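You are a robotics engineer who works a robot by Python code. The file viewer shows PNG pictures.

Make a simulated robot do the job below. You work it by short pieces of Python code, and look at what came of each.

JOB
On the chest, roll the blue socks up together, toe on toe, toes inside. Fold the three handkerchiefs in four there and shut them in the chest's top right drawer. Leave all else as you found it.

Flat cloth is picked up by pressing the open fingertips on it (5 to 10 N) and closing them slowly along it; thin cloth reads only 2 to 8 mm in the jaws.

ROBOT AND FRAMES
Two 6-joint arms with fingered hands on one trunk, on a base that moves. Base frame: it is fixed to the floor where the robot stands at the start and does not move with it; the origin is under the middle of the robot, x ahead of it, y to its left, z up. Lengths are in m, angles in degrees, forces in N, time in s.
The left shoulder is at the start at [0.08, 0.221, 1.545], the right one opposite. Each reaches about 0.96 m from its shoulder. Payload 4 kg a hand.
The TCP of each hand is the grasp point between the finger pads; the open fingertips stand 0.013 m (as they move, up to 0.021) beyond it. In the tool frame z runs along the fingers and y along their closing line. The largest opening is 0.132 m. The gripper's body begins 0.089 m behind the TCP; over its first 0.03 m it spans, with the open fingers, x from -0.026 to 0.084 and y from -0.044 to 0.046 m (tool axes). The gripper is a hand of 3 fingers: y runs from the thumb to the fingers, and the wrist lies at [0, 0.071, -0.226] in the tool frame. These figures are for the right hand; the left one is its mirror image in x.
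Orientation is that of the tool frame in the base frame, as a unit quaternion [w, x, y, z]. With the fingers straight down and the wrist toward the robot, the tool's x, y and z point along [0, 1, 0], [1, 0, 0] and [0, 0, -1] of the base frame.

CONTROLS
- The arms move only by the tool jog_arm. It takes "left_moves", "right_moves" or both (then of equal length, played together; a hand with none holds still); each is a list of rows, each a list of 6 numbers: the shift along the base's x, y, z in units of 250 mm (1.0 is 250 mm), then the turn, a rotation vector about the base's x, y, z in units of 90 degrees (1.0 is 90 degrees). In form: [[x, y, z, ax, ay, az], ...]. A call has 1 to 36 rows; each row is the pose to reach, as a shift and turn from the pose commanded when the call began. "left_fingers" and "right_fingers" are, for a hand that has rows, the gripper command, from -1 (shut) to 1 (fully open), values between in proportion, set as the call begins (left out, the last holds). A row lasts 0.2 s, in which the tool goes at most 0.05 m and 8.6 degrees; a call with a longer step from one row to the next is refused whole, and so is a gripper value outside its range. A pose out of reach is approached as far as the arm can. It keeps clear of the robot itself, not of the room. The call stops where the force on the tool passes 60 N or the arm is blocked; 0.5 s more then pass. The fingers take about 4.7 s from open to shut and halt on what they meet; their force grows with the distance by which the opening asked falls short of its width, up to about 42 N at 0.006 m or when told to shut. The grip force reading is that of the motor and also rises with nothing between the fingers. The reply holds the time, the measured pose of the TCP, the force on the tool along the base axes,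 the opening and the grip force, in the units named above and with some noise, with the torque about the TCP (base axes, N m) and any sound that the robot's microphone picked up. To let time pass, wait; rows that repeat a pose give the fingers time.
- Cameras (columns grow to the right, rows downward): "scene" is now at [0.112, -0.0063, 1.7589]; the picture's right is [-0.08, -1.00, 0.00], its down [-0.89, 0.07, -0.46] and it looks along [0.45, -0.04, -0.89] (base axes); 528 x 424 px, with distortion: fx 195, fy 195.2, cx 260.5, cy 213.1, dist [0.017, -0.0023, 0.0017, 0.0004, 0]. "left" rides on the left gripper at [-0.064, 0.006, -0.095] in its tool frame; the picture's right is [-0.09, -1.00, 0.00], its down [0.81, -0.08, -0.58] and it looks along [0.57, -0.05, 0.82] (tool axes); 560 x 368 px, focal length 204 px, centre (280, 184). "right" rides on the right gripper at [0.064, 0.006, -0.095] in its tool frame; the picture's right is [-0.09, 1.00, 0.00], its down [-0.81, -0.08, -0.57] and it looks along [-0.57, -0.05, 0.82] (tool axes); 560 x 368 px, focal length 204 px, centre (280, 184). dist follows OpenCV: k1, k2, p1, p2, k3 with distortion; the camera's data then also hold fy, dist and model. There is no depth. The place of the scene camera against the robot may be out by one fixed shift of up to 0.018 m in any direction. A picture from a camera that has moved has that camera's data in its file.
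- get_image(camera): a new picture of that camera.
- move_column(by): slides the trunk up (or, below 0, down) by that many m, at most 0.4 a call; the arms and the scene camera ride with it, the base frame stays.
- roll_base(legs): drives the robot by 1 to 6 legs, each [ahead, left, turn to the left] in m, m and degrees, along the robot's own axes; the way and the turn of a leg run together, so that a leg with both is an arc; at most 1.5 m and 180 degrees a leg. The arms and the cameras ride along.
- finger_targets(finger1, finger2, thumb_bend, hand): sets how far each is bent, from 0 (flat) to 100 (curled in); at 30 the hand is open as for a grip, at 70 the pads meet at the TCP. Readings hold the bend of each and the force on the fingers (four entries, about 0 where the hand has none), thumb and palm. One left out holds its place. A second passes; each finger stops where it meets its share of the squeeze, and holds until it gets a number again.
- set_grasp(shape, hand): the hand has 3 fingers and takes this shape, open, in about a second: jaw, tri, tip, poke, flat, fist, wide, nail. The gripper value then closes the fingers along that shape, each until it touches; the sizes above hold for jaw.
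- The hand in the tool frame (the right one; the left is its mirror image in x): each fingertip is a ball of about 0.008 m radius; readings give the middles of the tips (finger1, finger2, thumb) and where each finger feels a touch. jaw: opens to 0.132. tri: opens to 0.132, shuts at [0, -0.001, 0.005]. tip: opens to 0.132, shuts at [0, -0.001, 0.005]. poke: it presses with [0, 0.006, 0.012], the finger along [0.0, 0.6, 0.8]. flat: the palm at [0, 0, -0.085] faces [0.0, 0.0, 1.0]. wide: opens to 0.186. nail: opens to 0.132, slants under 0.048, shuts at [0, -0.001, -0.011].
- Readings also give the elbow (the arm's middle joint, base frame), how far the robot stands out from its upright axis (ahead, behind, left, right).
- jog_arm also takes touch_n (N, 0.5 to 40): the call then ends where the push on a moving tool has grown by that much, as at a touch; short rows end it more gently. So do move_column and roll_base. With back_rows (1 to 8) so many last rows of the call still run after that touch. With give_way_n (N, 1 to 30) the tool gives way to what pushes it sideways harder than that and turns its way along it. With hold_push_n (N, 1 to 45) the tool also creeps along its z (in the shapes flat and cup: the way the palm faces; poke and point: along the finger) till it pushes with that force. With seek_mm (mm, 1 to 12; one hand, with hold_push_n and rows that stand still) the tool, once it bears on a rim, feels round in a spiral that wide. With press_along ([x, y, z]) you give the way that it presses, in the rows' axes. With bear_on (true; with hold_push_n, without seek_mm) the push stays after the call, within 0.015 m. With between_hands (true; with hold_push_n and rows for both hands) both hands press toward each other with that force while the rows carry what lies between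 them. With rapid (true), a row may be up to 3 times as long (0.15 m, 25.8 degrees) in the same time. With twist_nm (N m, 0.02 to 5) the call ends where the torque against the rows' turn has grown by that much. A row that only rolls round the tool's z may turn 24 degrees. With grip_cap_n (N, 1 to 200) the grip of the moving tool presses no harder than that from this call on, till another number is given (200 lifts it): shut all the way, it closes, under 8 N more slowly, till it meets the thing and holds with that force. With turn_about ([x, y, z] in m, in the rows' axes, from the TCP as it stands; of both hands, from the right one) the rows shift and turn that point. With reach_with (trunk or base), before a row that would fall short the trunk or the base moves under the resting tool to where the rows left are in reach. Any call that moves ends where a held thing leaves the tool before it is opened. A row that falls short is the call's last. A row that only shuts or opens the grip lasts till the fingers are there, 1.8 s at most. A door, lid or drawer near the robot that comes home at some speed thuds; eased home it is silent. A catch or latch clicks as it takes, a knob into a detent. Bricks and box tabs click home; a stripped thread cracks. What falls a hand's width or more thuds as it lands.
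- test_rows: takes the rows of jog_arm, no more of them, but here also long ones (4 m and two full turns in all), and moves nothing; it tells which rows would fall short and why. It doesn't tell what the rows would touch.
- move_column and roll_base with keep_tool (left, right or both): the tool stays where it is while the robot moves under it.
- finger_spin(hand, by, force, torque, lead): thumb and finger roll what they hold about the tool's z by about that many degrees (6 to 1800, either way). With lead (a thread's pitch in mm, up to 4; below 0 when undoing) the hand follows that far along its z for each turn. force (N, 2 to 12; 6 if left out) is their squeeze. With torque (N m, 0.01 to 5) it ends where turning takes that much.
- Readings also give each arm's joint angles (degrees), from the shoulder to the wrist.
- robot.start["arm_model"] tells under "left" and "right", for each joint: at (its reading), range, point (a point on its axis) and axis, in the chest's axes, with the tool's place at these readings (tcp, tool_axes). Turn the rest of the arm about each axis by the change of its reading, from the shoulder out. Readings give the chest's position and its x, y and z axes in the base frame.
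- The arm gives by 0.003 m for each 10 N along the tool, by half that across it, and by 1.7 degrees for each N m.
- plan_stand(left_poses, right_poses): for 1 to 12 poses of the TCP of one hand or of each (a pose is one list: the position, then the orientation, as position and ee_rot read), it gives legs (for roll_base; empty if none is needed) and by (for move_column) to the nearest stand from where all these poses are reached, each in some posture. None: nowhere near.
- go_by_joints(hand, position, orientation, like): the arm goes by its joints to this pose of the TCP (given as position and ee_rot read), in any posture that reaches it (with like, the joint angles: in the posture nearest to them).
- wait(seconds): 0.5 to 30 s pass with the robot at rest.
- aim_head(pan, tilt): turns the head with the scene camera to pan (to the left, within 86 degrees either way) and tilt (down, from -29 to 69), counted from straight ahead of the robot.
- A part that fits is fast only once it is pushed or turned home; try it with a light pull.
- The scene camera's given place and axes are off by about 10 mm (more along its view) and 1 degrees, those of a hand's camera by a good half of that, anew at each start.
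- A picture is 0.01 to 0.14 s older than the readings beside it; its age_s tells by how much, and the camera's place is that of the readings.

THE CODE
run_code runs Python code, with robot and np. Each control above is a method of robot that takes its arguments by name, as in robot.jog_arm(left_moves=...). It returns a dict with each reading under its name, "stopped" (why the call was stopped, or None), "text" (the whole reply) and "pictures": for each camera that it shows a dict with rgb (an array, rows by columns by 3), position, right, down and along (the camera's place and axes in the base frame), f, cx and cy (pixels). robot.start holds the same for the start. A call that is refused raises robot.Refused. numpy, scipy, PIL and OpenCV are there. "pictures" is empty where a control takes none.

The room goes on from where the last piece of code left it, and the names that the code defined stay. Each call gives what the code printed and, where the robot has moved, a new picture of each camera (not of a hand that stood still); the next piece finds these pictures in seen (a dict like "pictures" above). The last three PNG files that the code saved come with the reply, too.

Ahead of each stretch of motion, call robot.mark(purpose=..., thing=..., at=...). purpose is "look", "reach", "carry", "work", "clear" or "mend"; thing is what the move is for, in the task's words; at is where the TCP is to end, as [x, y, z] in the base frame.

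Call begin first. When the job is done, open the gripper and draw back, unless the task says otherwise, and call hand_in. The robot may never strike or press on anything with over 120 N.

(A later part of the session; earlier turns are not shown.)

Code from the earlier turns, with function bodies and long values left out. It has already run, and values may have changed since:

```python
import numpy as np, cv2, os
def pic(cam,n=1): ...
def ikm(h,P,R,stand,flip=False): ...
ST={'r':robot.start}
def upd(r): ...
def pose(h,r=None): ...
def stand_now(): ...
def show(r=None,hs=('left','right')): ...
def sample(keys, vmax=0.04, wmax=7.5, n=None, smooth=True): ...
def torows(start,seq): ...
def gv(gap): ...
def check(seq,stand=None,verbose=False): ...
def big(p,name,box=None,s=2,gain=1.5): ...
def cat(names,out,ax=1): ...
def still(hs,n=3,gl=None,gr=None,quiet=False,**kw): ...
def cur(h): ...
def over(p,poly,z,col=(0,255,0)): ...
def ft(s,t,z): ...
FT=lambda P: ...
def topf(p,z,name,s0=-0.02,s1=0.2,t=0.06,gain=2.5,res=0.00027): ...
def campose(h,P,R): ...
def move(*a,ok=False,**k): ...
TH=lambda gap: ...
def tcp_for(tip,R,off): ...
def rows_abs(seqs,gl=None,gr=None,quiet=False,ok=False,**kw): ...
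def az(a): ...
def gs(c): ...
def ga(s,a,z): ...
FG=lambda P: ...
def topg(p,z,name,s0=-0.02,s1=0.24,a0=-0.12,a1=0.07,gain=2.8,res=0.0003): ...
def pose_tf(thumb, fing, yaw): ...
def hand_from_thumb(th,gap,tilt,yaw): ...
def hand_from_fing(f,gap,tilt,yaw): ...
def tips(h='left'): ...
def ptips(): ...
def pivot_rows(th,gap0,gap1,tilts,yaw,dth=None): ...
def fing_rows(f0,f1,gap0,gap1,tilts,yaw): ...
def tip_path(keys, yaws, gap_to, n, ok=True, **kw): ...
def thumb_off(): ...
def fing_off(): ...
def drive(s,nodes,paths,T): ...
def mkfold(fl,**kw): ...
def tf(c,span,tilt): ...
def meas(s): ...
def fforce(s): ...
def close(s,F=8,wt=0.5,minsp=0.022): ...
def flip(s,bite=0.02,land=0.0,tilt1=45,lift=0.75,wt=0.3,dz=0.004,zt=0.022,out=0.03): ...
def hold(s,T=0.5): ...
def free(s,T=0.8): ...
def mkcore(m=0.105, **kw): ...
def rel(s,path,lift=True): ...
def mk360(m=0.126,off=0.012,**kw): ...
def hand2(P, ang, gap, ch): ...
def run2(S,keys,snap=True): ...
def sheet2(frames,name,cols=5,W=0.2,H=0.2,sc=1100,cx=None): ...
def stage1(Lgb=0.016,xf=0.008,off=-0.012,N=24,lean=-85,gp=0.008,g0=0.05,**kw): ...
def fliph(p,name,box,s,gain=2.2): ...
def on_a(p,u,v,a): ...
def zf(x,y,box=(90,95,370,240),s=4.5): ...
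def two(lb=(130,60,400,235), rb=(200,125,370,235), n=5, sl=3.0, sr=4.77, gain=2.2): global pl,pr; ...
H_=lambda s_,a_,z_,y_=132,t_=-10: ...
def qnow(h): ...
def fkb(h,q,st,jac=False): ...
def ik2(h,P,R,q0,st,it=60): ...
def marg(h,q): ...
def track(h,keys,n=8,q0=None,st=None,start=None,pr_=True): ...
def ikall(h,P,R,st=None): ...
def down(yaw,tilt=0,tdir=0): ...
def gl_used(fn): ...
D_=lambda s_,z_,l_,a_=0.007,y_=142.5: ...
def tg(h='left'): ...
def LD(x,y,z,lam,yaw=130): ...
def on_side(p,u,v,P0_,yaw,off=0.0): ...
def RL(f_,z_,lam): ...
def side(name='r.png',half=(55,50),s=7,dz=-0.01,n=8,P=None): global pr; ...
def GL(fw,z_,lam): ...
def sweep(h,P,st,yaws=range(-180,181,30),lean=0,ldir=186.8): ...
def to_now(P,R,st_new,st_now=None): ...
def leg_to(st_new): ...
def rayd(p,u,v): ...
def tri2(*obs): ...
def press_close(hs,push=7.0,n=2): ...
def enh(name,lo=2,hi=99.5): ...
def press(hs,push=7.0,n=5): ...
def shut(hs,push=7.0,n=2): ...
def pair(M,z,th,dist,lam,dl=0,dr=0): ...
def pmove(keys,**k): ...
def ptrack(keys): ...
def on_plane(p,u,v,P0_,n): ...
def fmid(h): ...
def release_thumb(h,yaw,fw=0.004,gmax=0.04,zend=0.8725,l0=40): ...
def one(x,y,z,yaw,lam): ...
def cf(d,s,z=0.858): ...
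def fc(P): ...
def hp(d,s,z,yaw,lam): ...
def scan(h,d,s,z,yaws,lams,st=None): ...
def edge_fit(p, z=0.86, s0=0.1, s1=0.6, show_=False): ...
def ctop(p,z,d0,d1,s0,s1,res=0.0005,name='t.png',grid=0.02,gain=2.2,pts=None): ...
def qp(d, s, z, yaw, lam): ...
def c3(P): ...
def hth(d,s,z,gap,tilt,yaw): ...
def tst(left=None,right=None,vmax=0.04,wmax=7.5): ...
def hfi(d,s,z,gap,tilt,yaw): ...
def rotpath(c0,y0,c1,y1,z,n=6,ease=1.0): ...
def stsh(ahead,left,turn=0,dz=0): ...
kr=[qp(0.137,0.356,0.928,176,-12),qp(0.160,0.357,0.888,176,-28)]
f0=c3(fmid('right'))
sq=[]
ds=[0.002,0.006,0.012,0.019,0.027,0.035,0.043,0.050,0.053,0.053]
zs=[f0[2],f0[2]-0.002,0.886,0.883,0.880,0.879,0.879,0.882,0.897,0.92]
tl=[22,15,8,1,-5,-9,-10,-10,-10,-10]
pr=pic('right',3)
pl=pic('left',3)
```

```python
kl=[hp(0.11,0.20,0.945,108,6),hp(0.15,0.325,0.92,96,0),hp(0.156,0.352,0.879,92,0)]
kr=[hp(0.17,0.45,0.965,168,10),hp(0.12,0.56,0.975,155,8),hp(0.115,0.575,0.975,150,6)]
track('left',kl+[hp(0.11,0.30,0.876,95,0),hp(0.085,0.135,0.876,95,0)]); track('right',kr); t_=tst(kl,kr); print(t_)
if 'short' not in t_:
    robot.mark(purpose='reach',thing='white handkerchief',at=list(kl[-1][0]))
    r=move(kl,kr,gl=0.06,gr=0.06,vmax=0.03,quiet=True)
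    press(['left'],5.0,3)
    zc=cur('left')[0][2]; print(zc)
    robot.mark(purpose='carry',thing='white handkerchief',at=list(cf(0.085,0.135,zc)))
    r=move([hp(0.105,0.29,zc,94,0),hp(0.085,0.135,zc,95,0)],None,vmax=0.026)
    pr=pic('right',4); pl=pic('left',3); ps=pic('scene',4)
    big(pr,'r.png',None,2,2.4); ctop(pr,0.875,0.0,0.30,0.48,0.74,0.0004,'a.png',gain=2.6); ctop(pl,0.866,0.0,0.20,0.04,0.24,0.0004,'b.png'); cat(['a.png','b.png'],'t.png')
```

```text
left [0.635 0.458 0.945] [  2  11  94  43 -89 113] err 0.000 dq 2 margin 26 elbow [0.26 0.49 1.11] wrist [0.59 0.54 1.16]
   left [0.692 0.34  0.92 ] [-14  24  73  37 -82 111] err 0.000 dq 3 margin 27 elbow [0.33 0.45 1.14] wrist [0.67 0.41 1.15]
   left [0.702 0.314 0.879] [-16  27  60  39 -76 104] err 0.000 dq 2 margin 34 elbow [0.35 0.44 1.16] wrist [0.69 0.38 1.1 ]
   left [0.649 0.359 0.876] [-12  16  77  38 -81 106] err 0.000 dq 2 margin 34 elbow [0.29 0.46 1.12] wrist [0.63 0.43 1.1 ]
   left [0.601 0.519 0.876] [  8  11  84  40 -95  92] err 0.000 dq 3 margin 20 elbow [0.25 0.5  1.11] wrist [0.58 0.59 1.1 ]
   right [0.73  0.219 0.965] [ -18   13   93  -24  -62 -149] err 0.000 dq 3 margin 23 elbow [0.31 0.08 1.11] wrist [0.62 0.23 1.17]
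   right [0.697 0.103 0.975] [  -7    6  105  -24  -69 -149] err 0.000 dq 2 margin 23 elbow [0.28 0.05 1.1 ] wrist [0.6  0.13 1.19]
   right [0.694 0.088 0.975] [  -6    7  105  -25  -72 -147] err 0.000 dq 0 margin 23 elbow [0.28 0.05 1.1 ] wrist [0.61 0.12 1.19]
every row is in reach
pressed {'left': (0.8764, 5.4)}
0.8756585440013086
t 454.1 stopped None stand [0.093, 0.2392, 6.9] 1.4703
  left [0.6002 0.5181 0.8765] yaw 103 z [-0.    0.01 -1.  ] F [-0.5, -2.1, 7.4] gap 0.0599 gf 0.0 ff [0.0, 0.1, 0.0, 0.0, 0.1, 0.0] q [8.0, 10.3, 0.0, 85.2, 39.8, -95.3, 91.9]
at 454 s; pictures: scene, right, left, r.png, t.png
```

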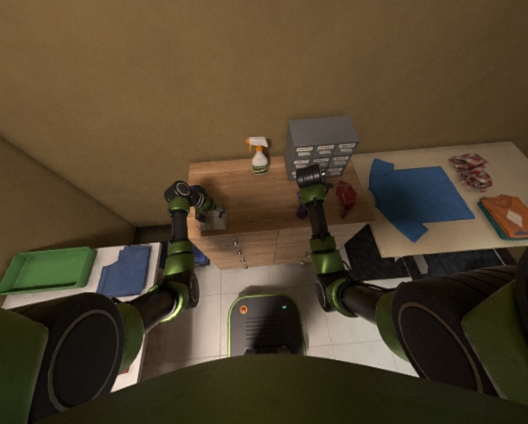

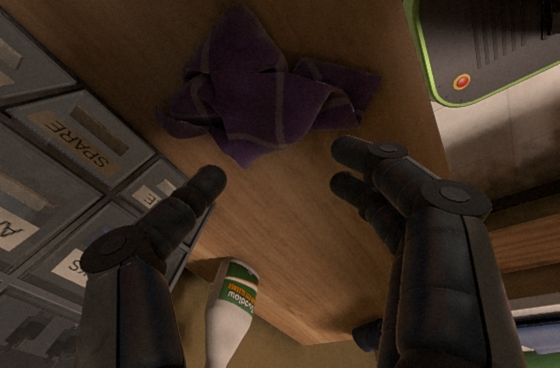

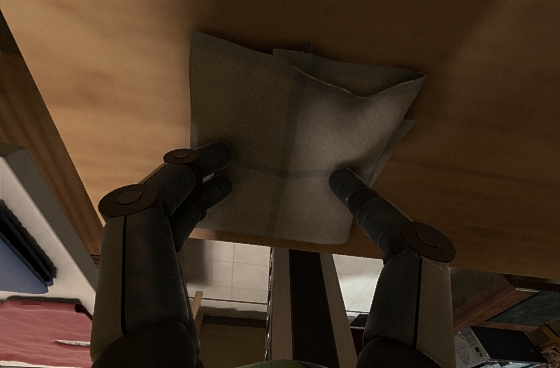

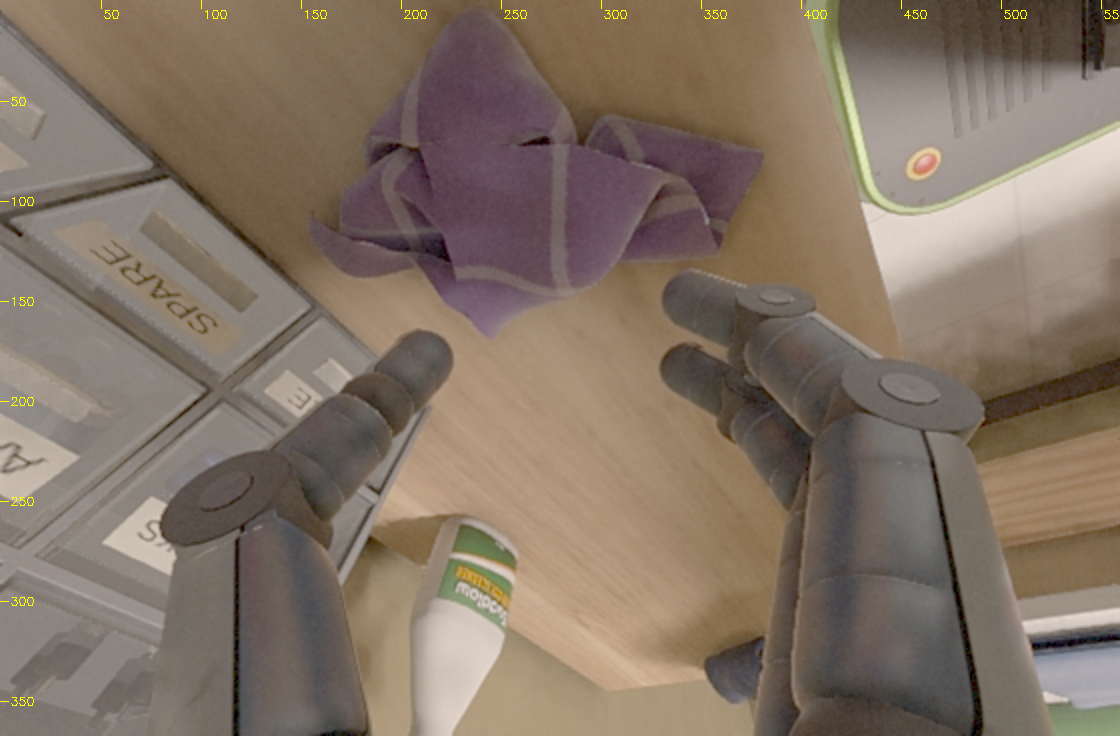

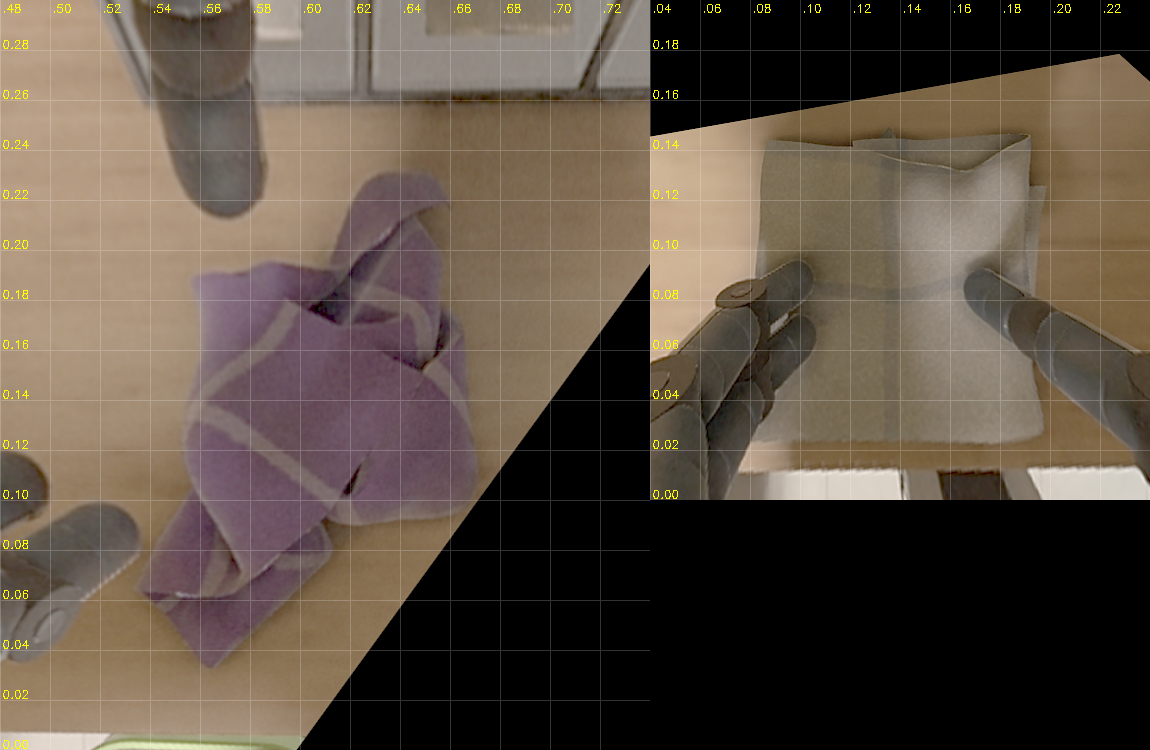

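```python
pr=pic('right',12)
big(pr,'r.png',(145,0,395,180),6,3.0)
im=cv2.imread('r.png').astype(np.float32); bl=cv2.GaussianBlur(im,(0,0),25); im=np.clip(128+(im-bl)*3.0+(bl-128)*0.6,0,255).astype(np.uint8); cv2.imwrite('r.png',im)
PR0=pr
```

```text
at 454 s; pictures: r.png
```

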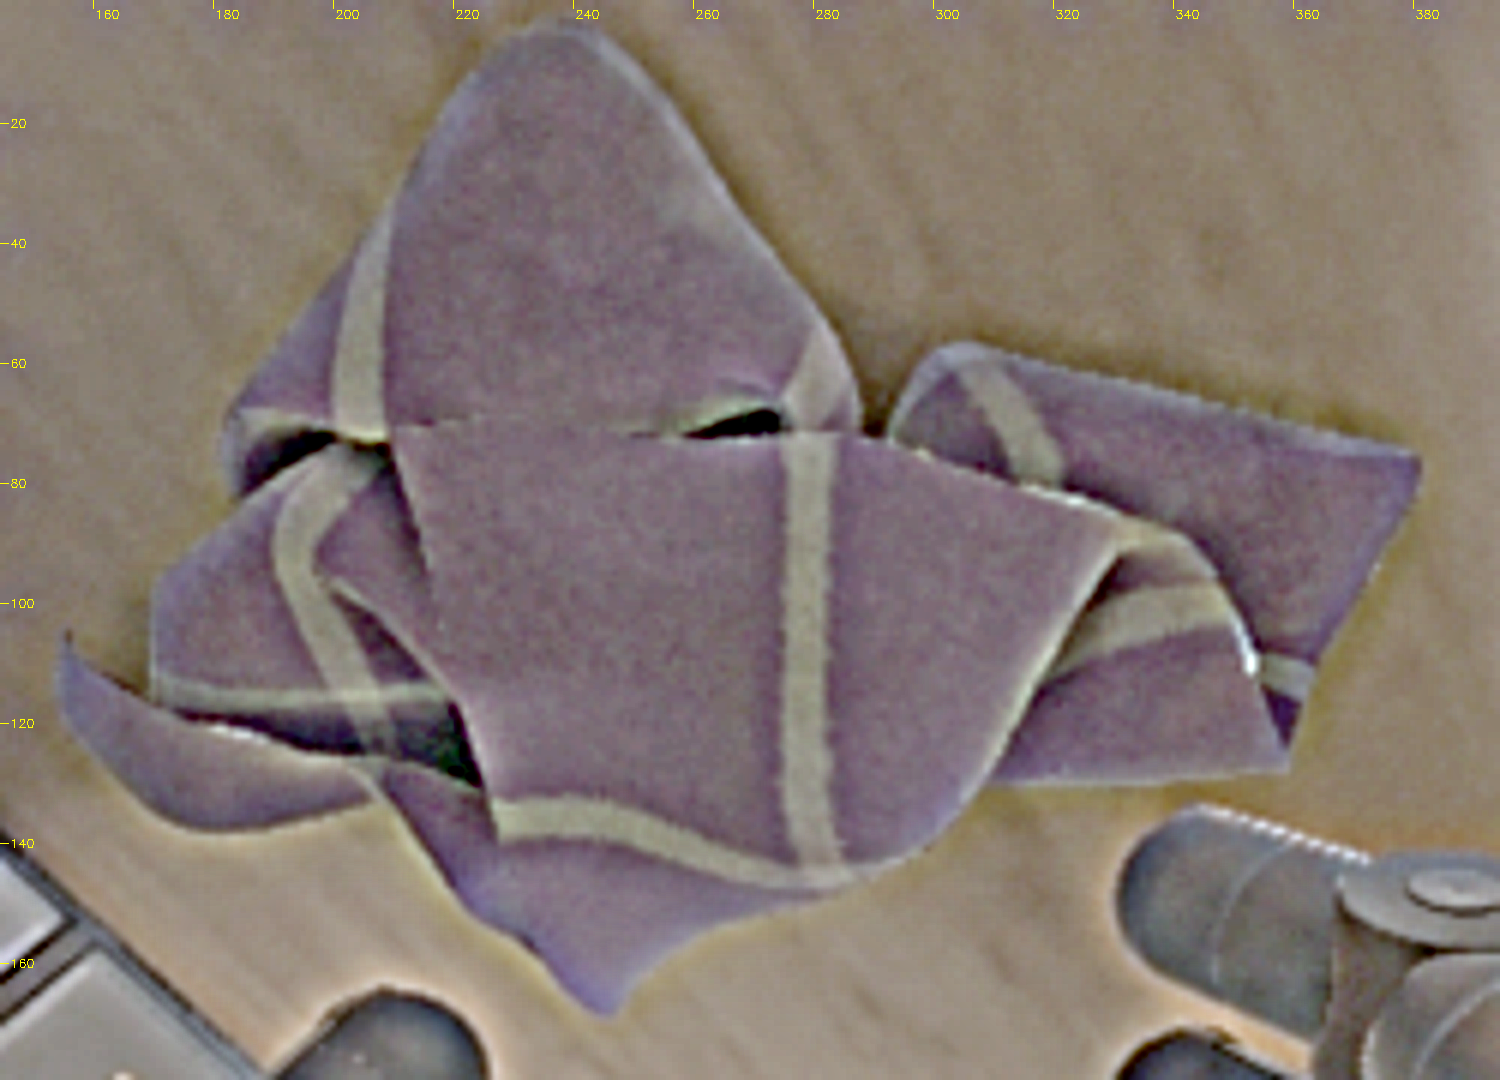

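```python
G0=(0.110,0.594); G1=(0.097,0.41)
kr=[hp(0.112,0.59,0.93,140,2),hp(G0[0],G0[1],0.882,135,0)]
kl=[hp(0.085,0.135,0.91,95,0),hp(0.10,0.19,0.96,100,5)]
track('right',kr+rotpath(G0,135,G1,180,0.877,3))
robot.mark(purpose='reach',thing='purple handkerchief',at=list(kr[-1][0]))
r=move(kl,kr,gl=0.03,gr=0.058,vmax=0.022,quiet=True)
press(['right'],5.0,4)
zc=cur('right')[0][2]; print(zc,[c3(t) for t in tips('right')],ST['r'].get('right_touch'))
pr=pic('right',3); big(pr,'r.png',None,2,2.6)
```

```text
right [0.693 0.072 0.93 ] [  -4    8   96  -28  -73 -137] err 0.000 dq 2 margin 27 elbow [0.29 0.05 1.11] wrist [0.63 0.11 1.15]
   right [0.692 0.068 0.882] [  -3    9   87  -30  -70 -129] err 0.000 dq 1 margin 36 elbow [0.3  0.05 1.11] wrist [0.63 0.11 1.11]
   right [0.678 0.128 0.877] [ -10    7   89  -26  -65 -137] err 0.000 dq 1 margin 35 elbow [0.28 0.06 1.1 ] wrist [0.61 0.15 1.1 ]
   right [0.665 0.188 0.877] [ -16    7   89  -21  -62 -146] err 0.000 dq 1 margin 26 elbow [0.28 0.06 1.1 ] wrist [0.6 0.2 1.1]
   right [0.652 0.248 0.877] [ -22    8   88  -15  -59 -156] err 0.000 dq 1 margin 16 elbow [0.28 0.07 1.1 ] wrist [0.58 0.24 1.1 ]
pressed {'right': (0.8759, 3.7)}
0.8752159675572782 [array([0.0758, 0.5759, 0.8705]), array([0.0917, 0.5587, 0.8709]), array([0.1362, 0.621 , 0.8719])] None
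at 458 s; pictures: scene, right, left, r.png
```

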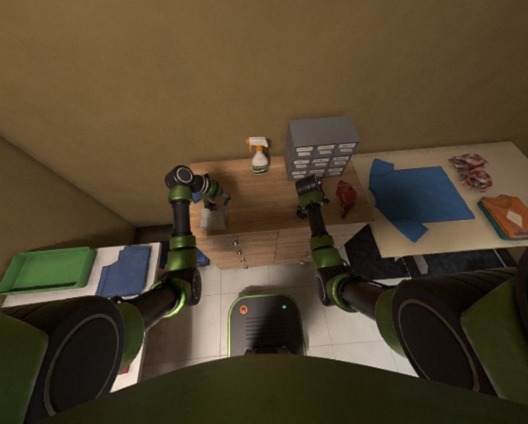

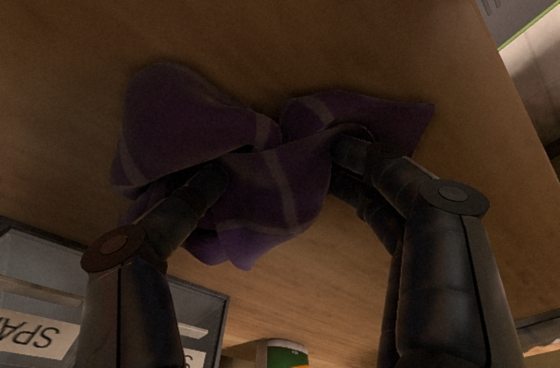

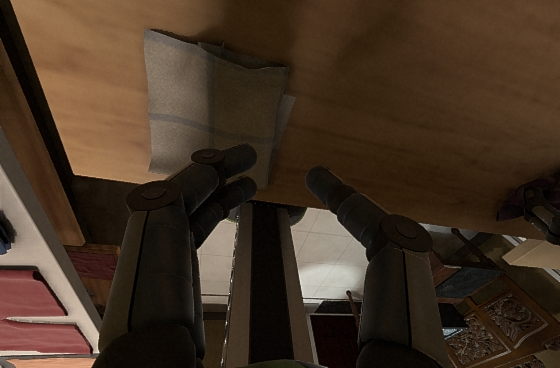

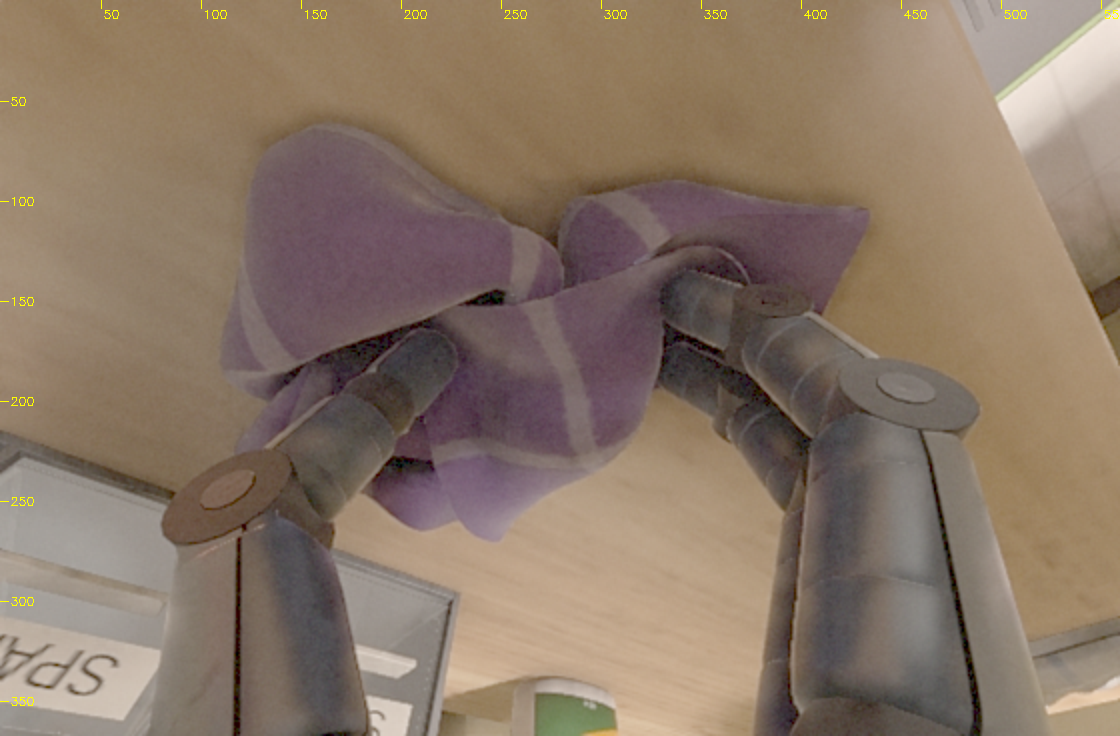

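```python
robot.mark(purpose='carry',thing='purple handkerchief',at=list(cf(G1[0],G1[1],zc)))
rp=rotpath(G0,135,G1,180,zc,4)
r=move(None,rp,vmax=0.022,quiet=True)
robot.mark(purpose='reach',thing='purple handkerchief',at=list(cf(0.03,0.50,0.94)))
r=move([hp(0.10,0.20,0.96,100,5),hp(0.12,0.28,0.95,98,5)],[hp(G1[0]-0.002,G1[1]+0.005,0.915,178,0),hp(0.05,0.50,0.945,165,8)],vmax=0.028)
pr=pic('right',6); pl=pic('left',6)
ctop(pl,0.872,-0.02,0.26,0.30,0.54,0.0004,'a.png',gain=2.8); ctop(pr,0.872,-0.02,0.26,0.30,0.54,0.0004,'b.png',gain=2.8); cat(['a.png','b.png'],'t.png')
fliph(pr,'r.png',(130,100,400,300),4,2.8); big(pl,'l.png',(320,20,560,260),4,2.8)
```

```text
t 462.6 stopped None stand [0.093, 0.2392, 7.0] 1.4703
  left [0.6562 0.3798 0.9502] yaw 107 z [ 0.02 -0.08 -1.  ] F [-0.5, 0.0, 0.1] gap 0.0288 gf 0.0 ff [0.1, 0.0, 0.0, 0.1, 0.1, 0.0] q [-7.4, 16.0, 0.0, 88.7, 42.4, -88.7, 112.7]
  right [0.6187 0.1521 0.944 ] yaw 173 z [ 0.14 -0.02 -0.99] F [0.1, -0.4, -0.1] gap 0.0582 gf 0.1 ff [0.0, 0.0, 0.1, 0.0, 0.0, 0.1] q [-15.9, -5.4, 0.0, 112.6, -23.8, -65.1, -148.6]
at 463 s; pictures: scene, right, left, t.png, r.png, l.png
```

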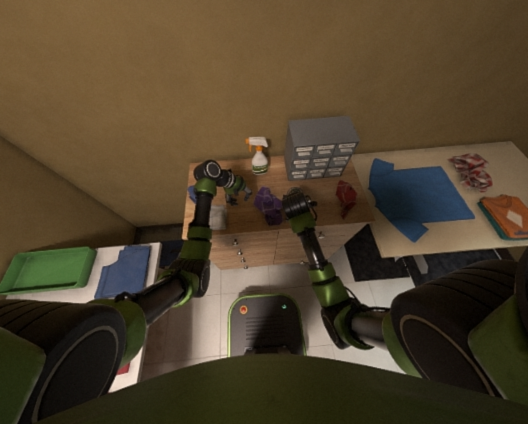

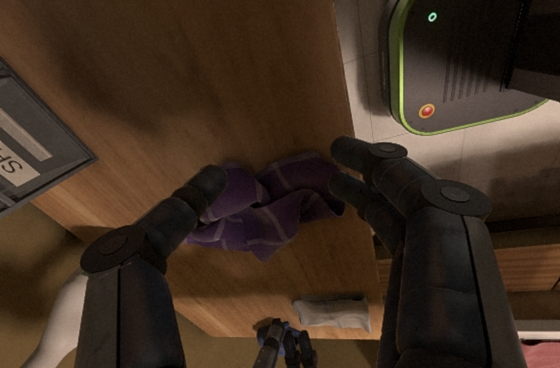

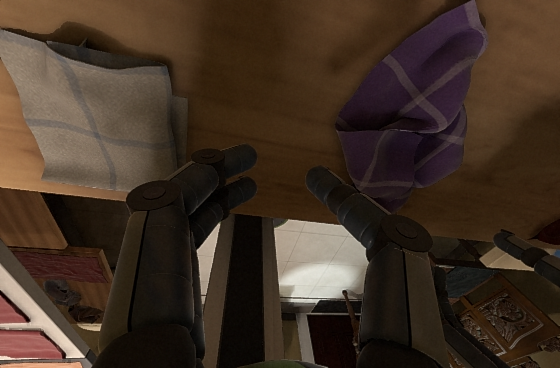

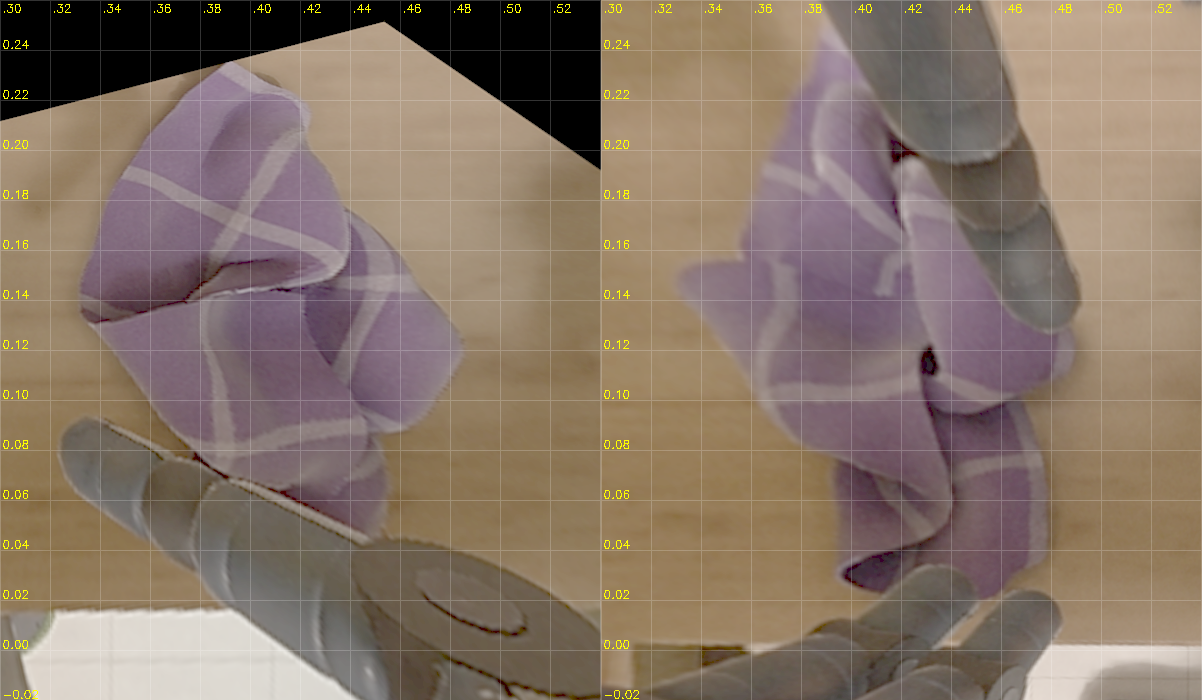

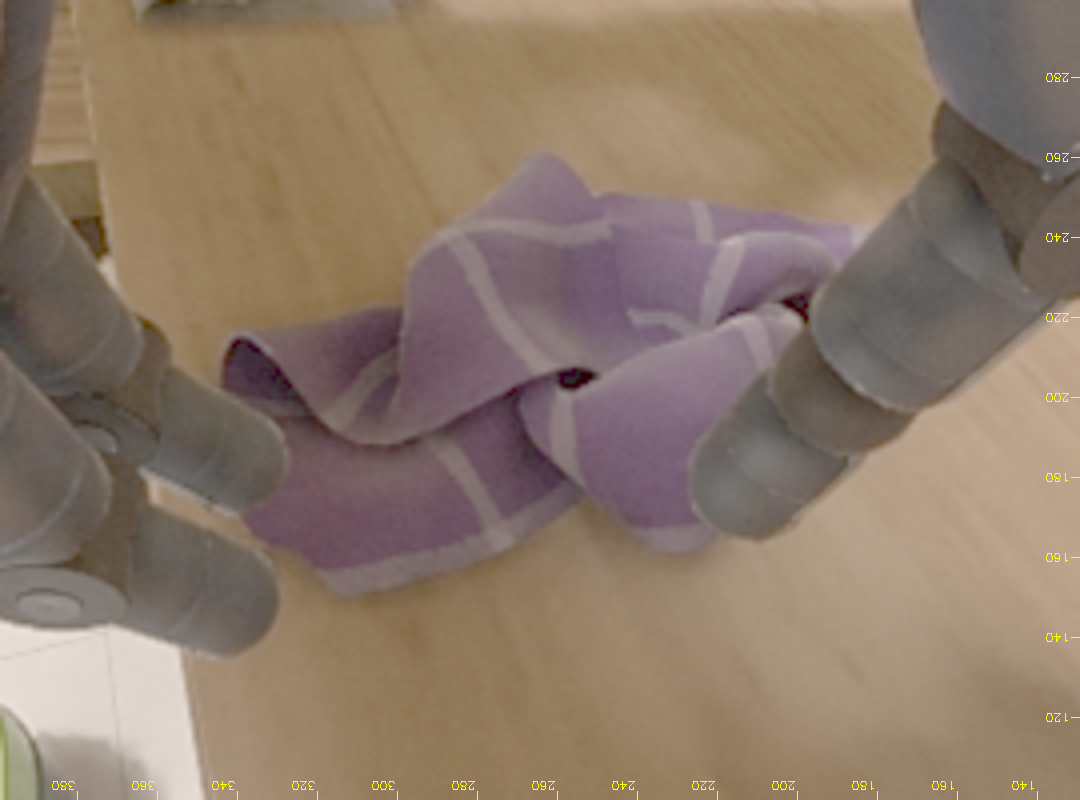

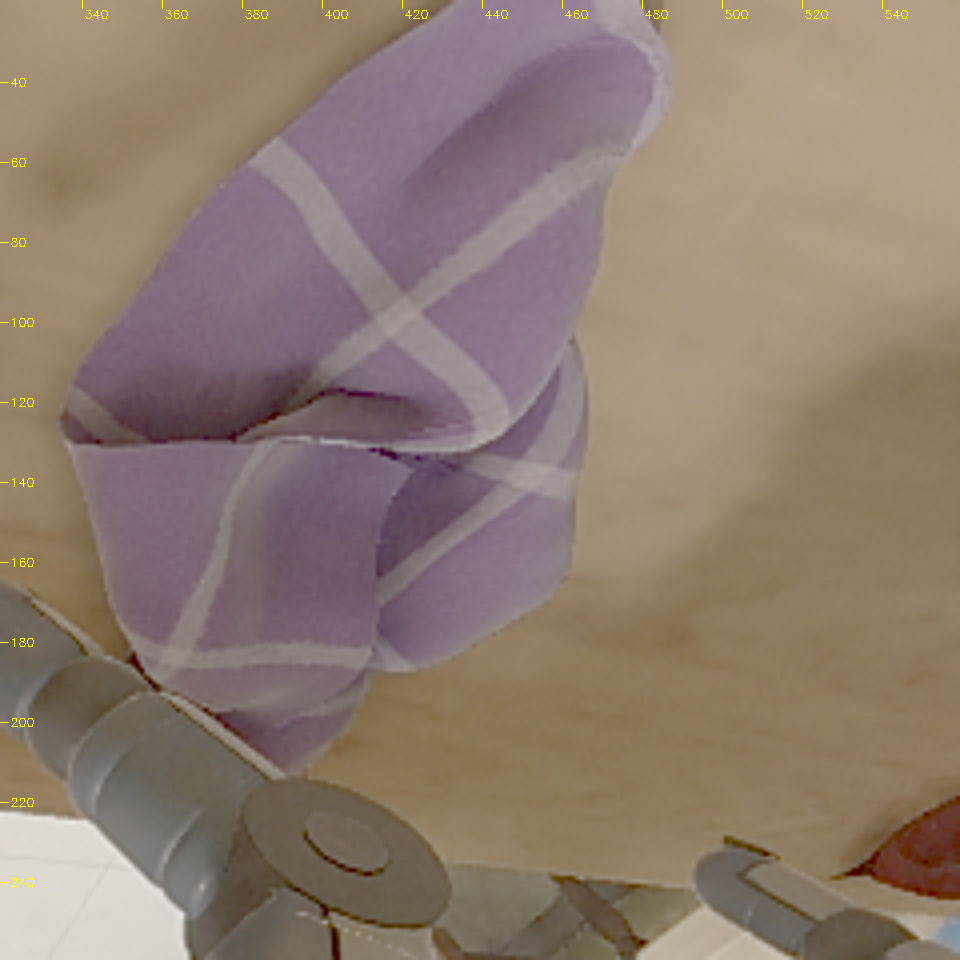

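```python
X,e=tri2((pl,424,136),(pr,245,212)); print(c3(X),e)
X,e=tri2((pl,385,129),(pr,247,242)); print('stripe end far',c3(X),e)
X,e=tri2((pl,412,184),(pr,265,207)); print('stripe end hem',c3(X),e)
kl=[hp(0.125,0.36,0.935,92,2),hp(0.127,0.392,0.905,88,0)]
track('left',kl+[hp(0.127,0.392,0.877,88,0)])
robot.mark(purpose='reach',thing='purple handkerchief',at=list(cf(0.127,0.392,0.877)))
r=move(kl,None,gl=0.024,vmax=0.025,quiet=True)
pl2=pic('left',6); pr2=pic('right',4)
big(pl2,'l.png',(170,40,400,240),5,2.8); ctop(pl2,0.872,0.04,0.20,0.32,0.48,0.00025,'t.png',gain=2.8,pts=tips('left'))
```

```text
[0.1391 0.4224 0.8688] [0.0043, 0.0043]
stripe end far [0.1455 0.3788 0.8775] [0.0039, 0.0039]
stripe end hem [0.098  0.4344 0.8838] [0.0017, 0.0017]
   left [0.673 0.302 0.935] [-17  22  78  39 -84 112] err 0.000 dq 2 margin 27 elbow [0.32 0.44 1.14] wrist [0.66 0.38 1.16]
   left [0.679 0.27  0.905] [-21  25  68  38 -80 108] err 0.000 dq 1 margin 31 elbow [0.34 0.42 1.15] wrist [0.67 0.34 1.13]
   left [0.679 0.27  0.877] [-21  26  62  39 -76 105] err 0.000 dq 1 margin 36 elbow [0.34 0.42 1.15] wrist [0.67 0.34 1.1 ]
at 464 s; pictures: scene, left, l.png, t.png
```

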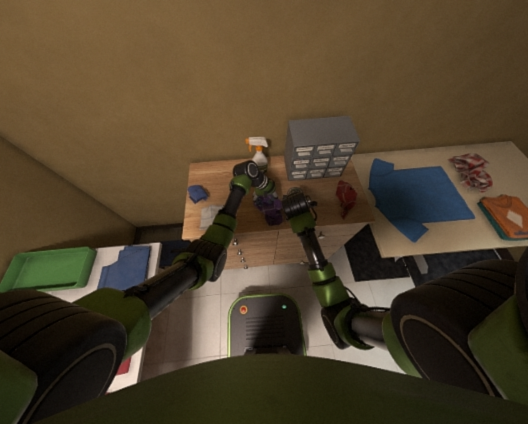

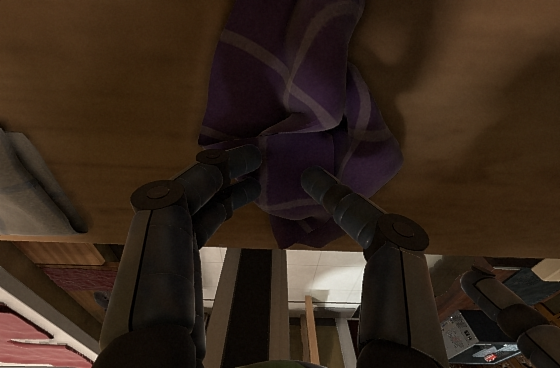

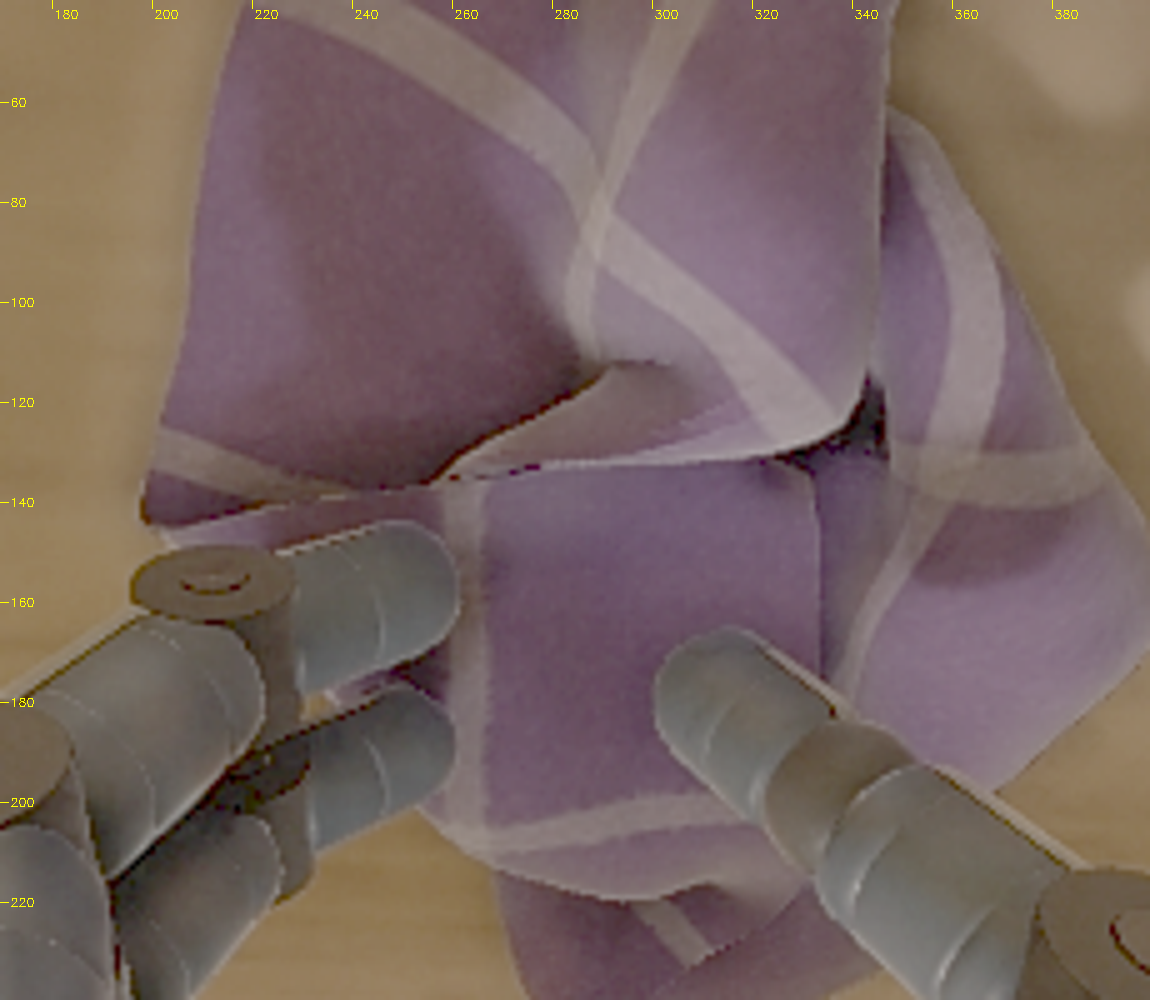

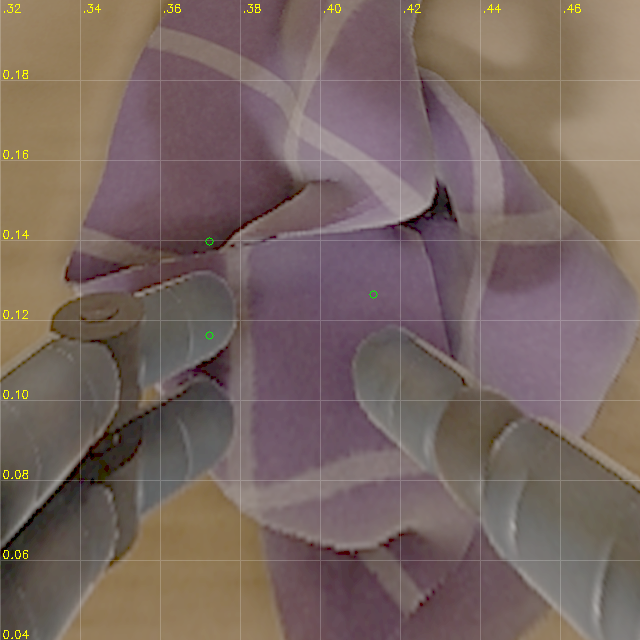

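```python
r=move([hp(0.122,0.399,0.890,89,0),hp(0.122,0.399,0.878,89,0)],None,vmax=0.012,quiet=True)
press(['left'],3.5,3)
r=shut(['left'],3.5,2)
robot.mark(purpose='work',thing='purple handkerchief',at=list(cf(0.10,0.385,0.925)))
r=move([hp(0.118,0.397,0.90,90,0),hp(0.10,0.385,0.925,96,0)],None,vmax=0.016)
pl2=pic('left',4); pr2=pic('right',4)
big(pl2,'l.png',(150,0,430,260),4,2.8); fliph(pr2,'r.png',(130,100,400,330),4,2.8)
```

```text
pressed {'left': (0.877, 2.0)}
t 468.5 stopped None stand [0.093, 0.2392, 6.9] 1.4703
  left [0.6753 0.2624 0.8779] yaw 97 z [-0.01 -0.   -1.  ] F [-1.3, 0.6, 2.4] gap 0.0 gf 19.9 ff [0.1, 0.0, 0.1, 0.0, 0.0, 0.0] q [-21.8, 25.0, 0.0, 64.4, 38.0, -75.5, 107.2]
t 469.9 stopped None stand [0.093, 0.2392, 6.9] 1.4703
  left [0.6513 0.2739 0.9244] yaw 104 z [ 0. -0. -1.] F [-0.1, 0.0, -0.1] gap 0.0 gf 19.7 ff [0.0, 0.0, 0.0, 0.0, 0.1, 0.0] q [-21.7, 18.5, 0.0, 81.9, 34.8, -80.0, 119.0]
at 470 s; pictures: scene, left, l.png, r.png
```

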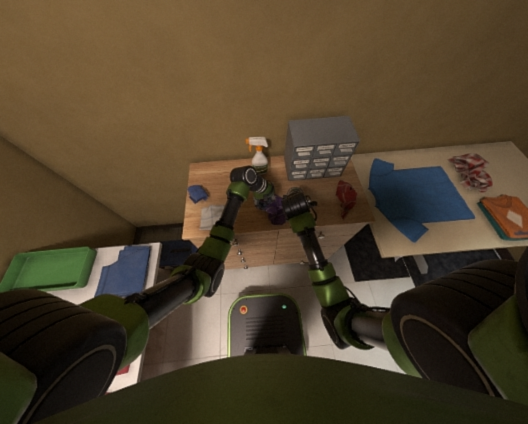

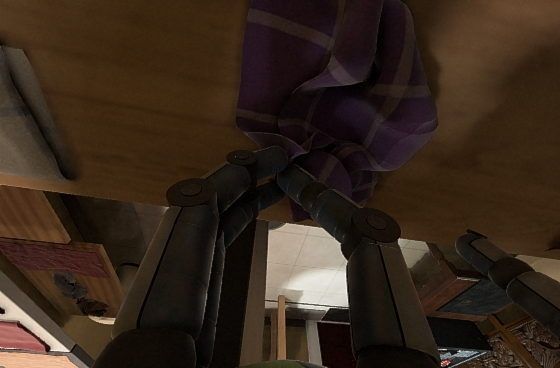

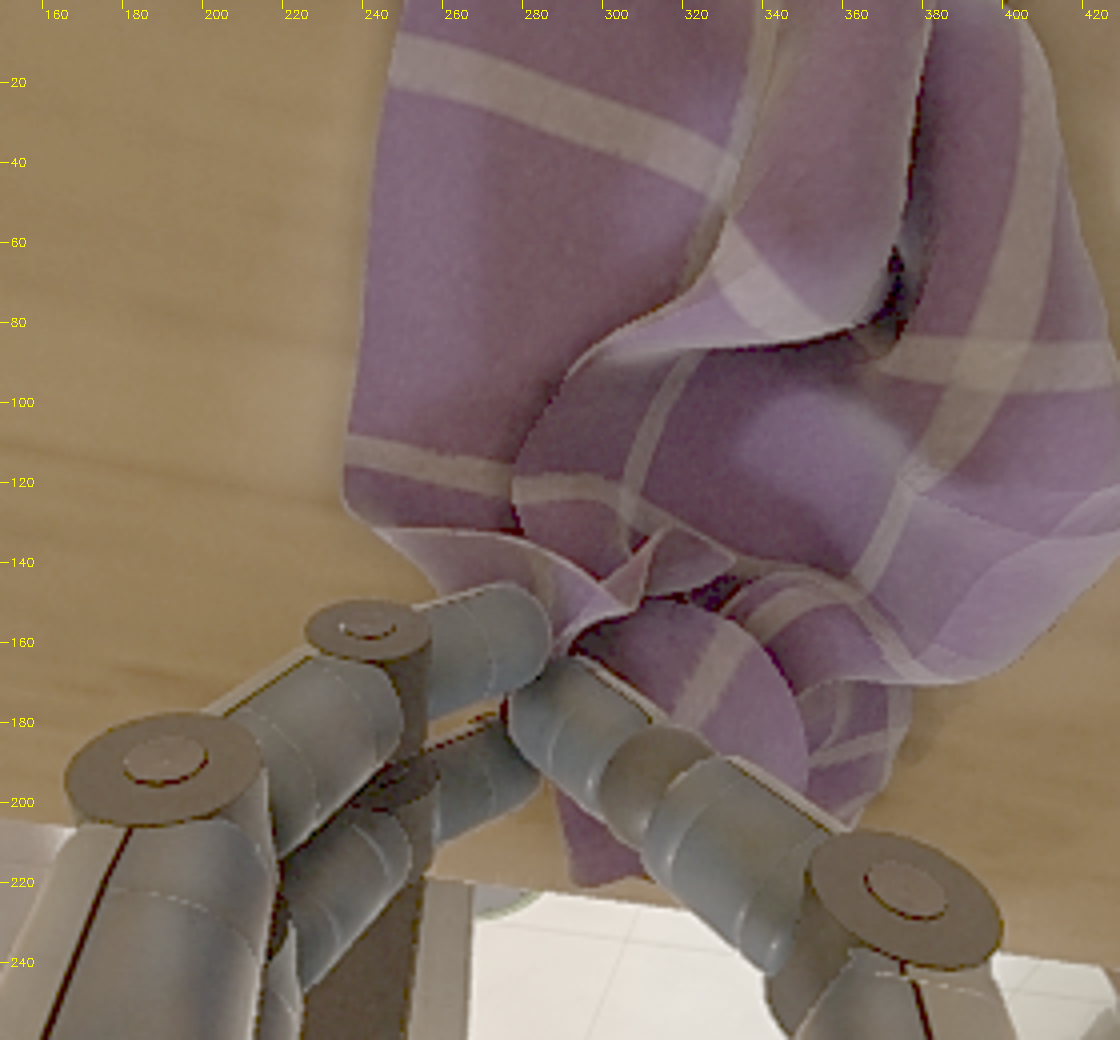

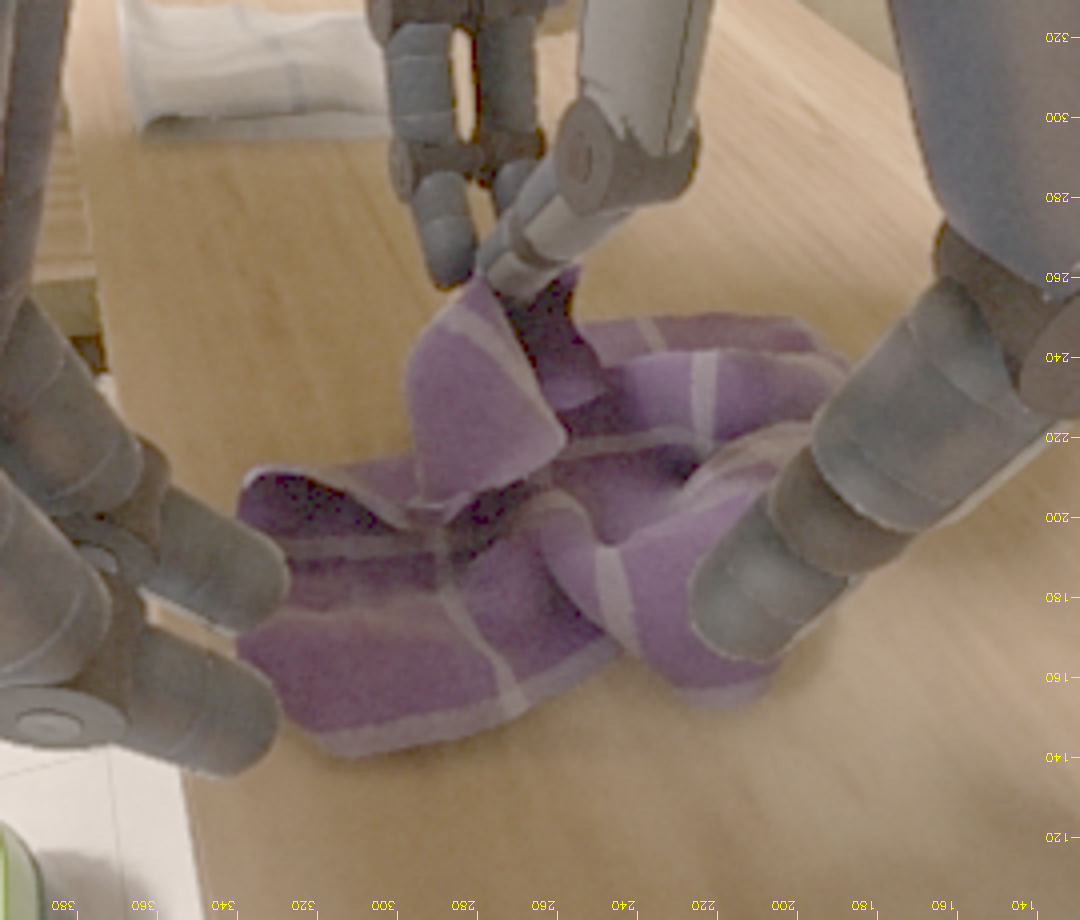

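```python
robot.mark(purpose='work',thing='purple handkerchief',at=list(cf(0.06,0.34,0.945)))
kr=[hth(0.05,0.47,0.91,0.05,8,172),hth(0.046,0.453,0.885,0.05,10,176),hth(0.046,0.452,0.870,0.05,10,176)]
kl=[hp(0.09,0.37,0.935,101,0),hp(0.078,0.355,0.942,106,0),hp(0.07,0.347,0.945,109,0)]
t_=tst(kl,kr,0.02); print(t_)
r=move(kl,kr,gr=0.05,vmax=0.02,quiet=True)
press(['right'],4.5,3)
pr2=pic('right',4); pl2=pic('left',3)
ctop(pr2,0.863,-0.04,0.16,0.32,0.52,0.0003,'a.png',gain=2.8,pts=tips('right')); ctop(pl2,0.863,-0.04,0.16,0.32,0.52,0.0003,'b.png',gain=2.8,pts=tips('right')); cat(['b.png','a.png'],'t.png')
fliph(pr2,'r.png',(100,80,400,368),3.5,2.8)
```

```text
every row is in reach
pressed {'right': (0.8805, 4.8)}
at 473 s; pictures: scene, right, left, t.png, r.png
```

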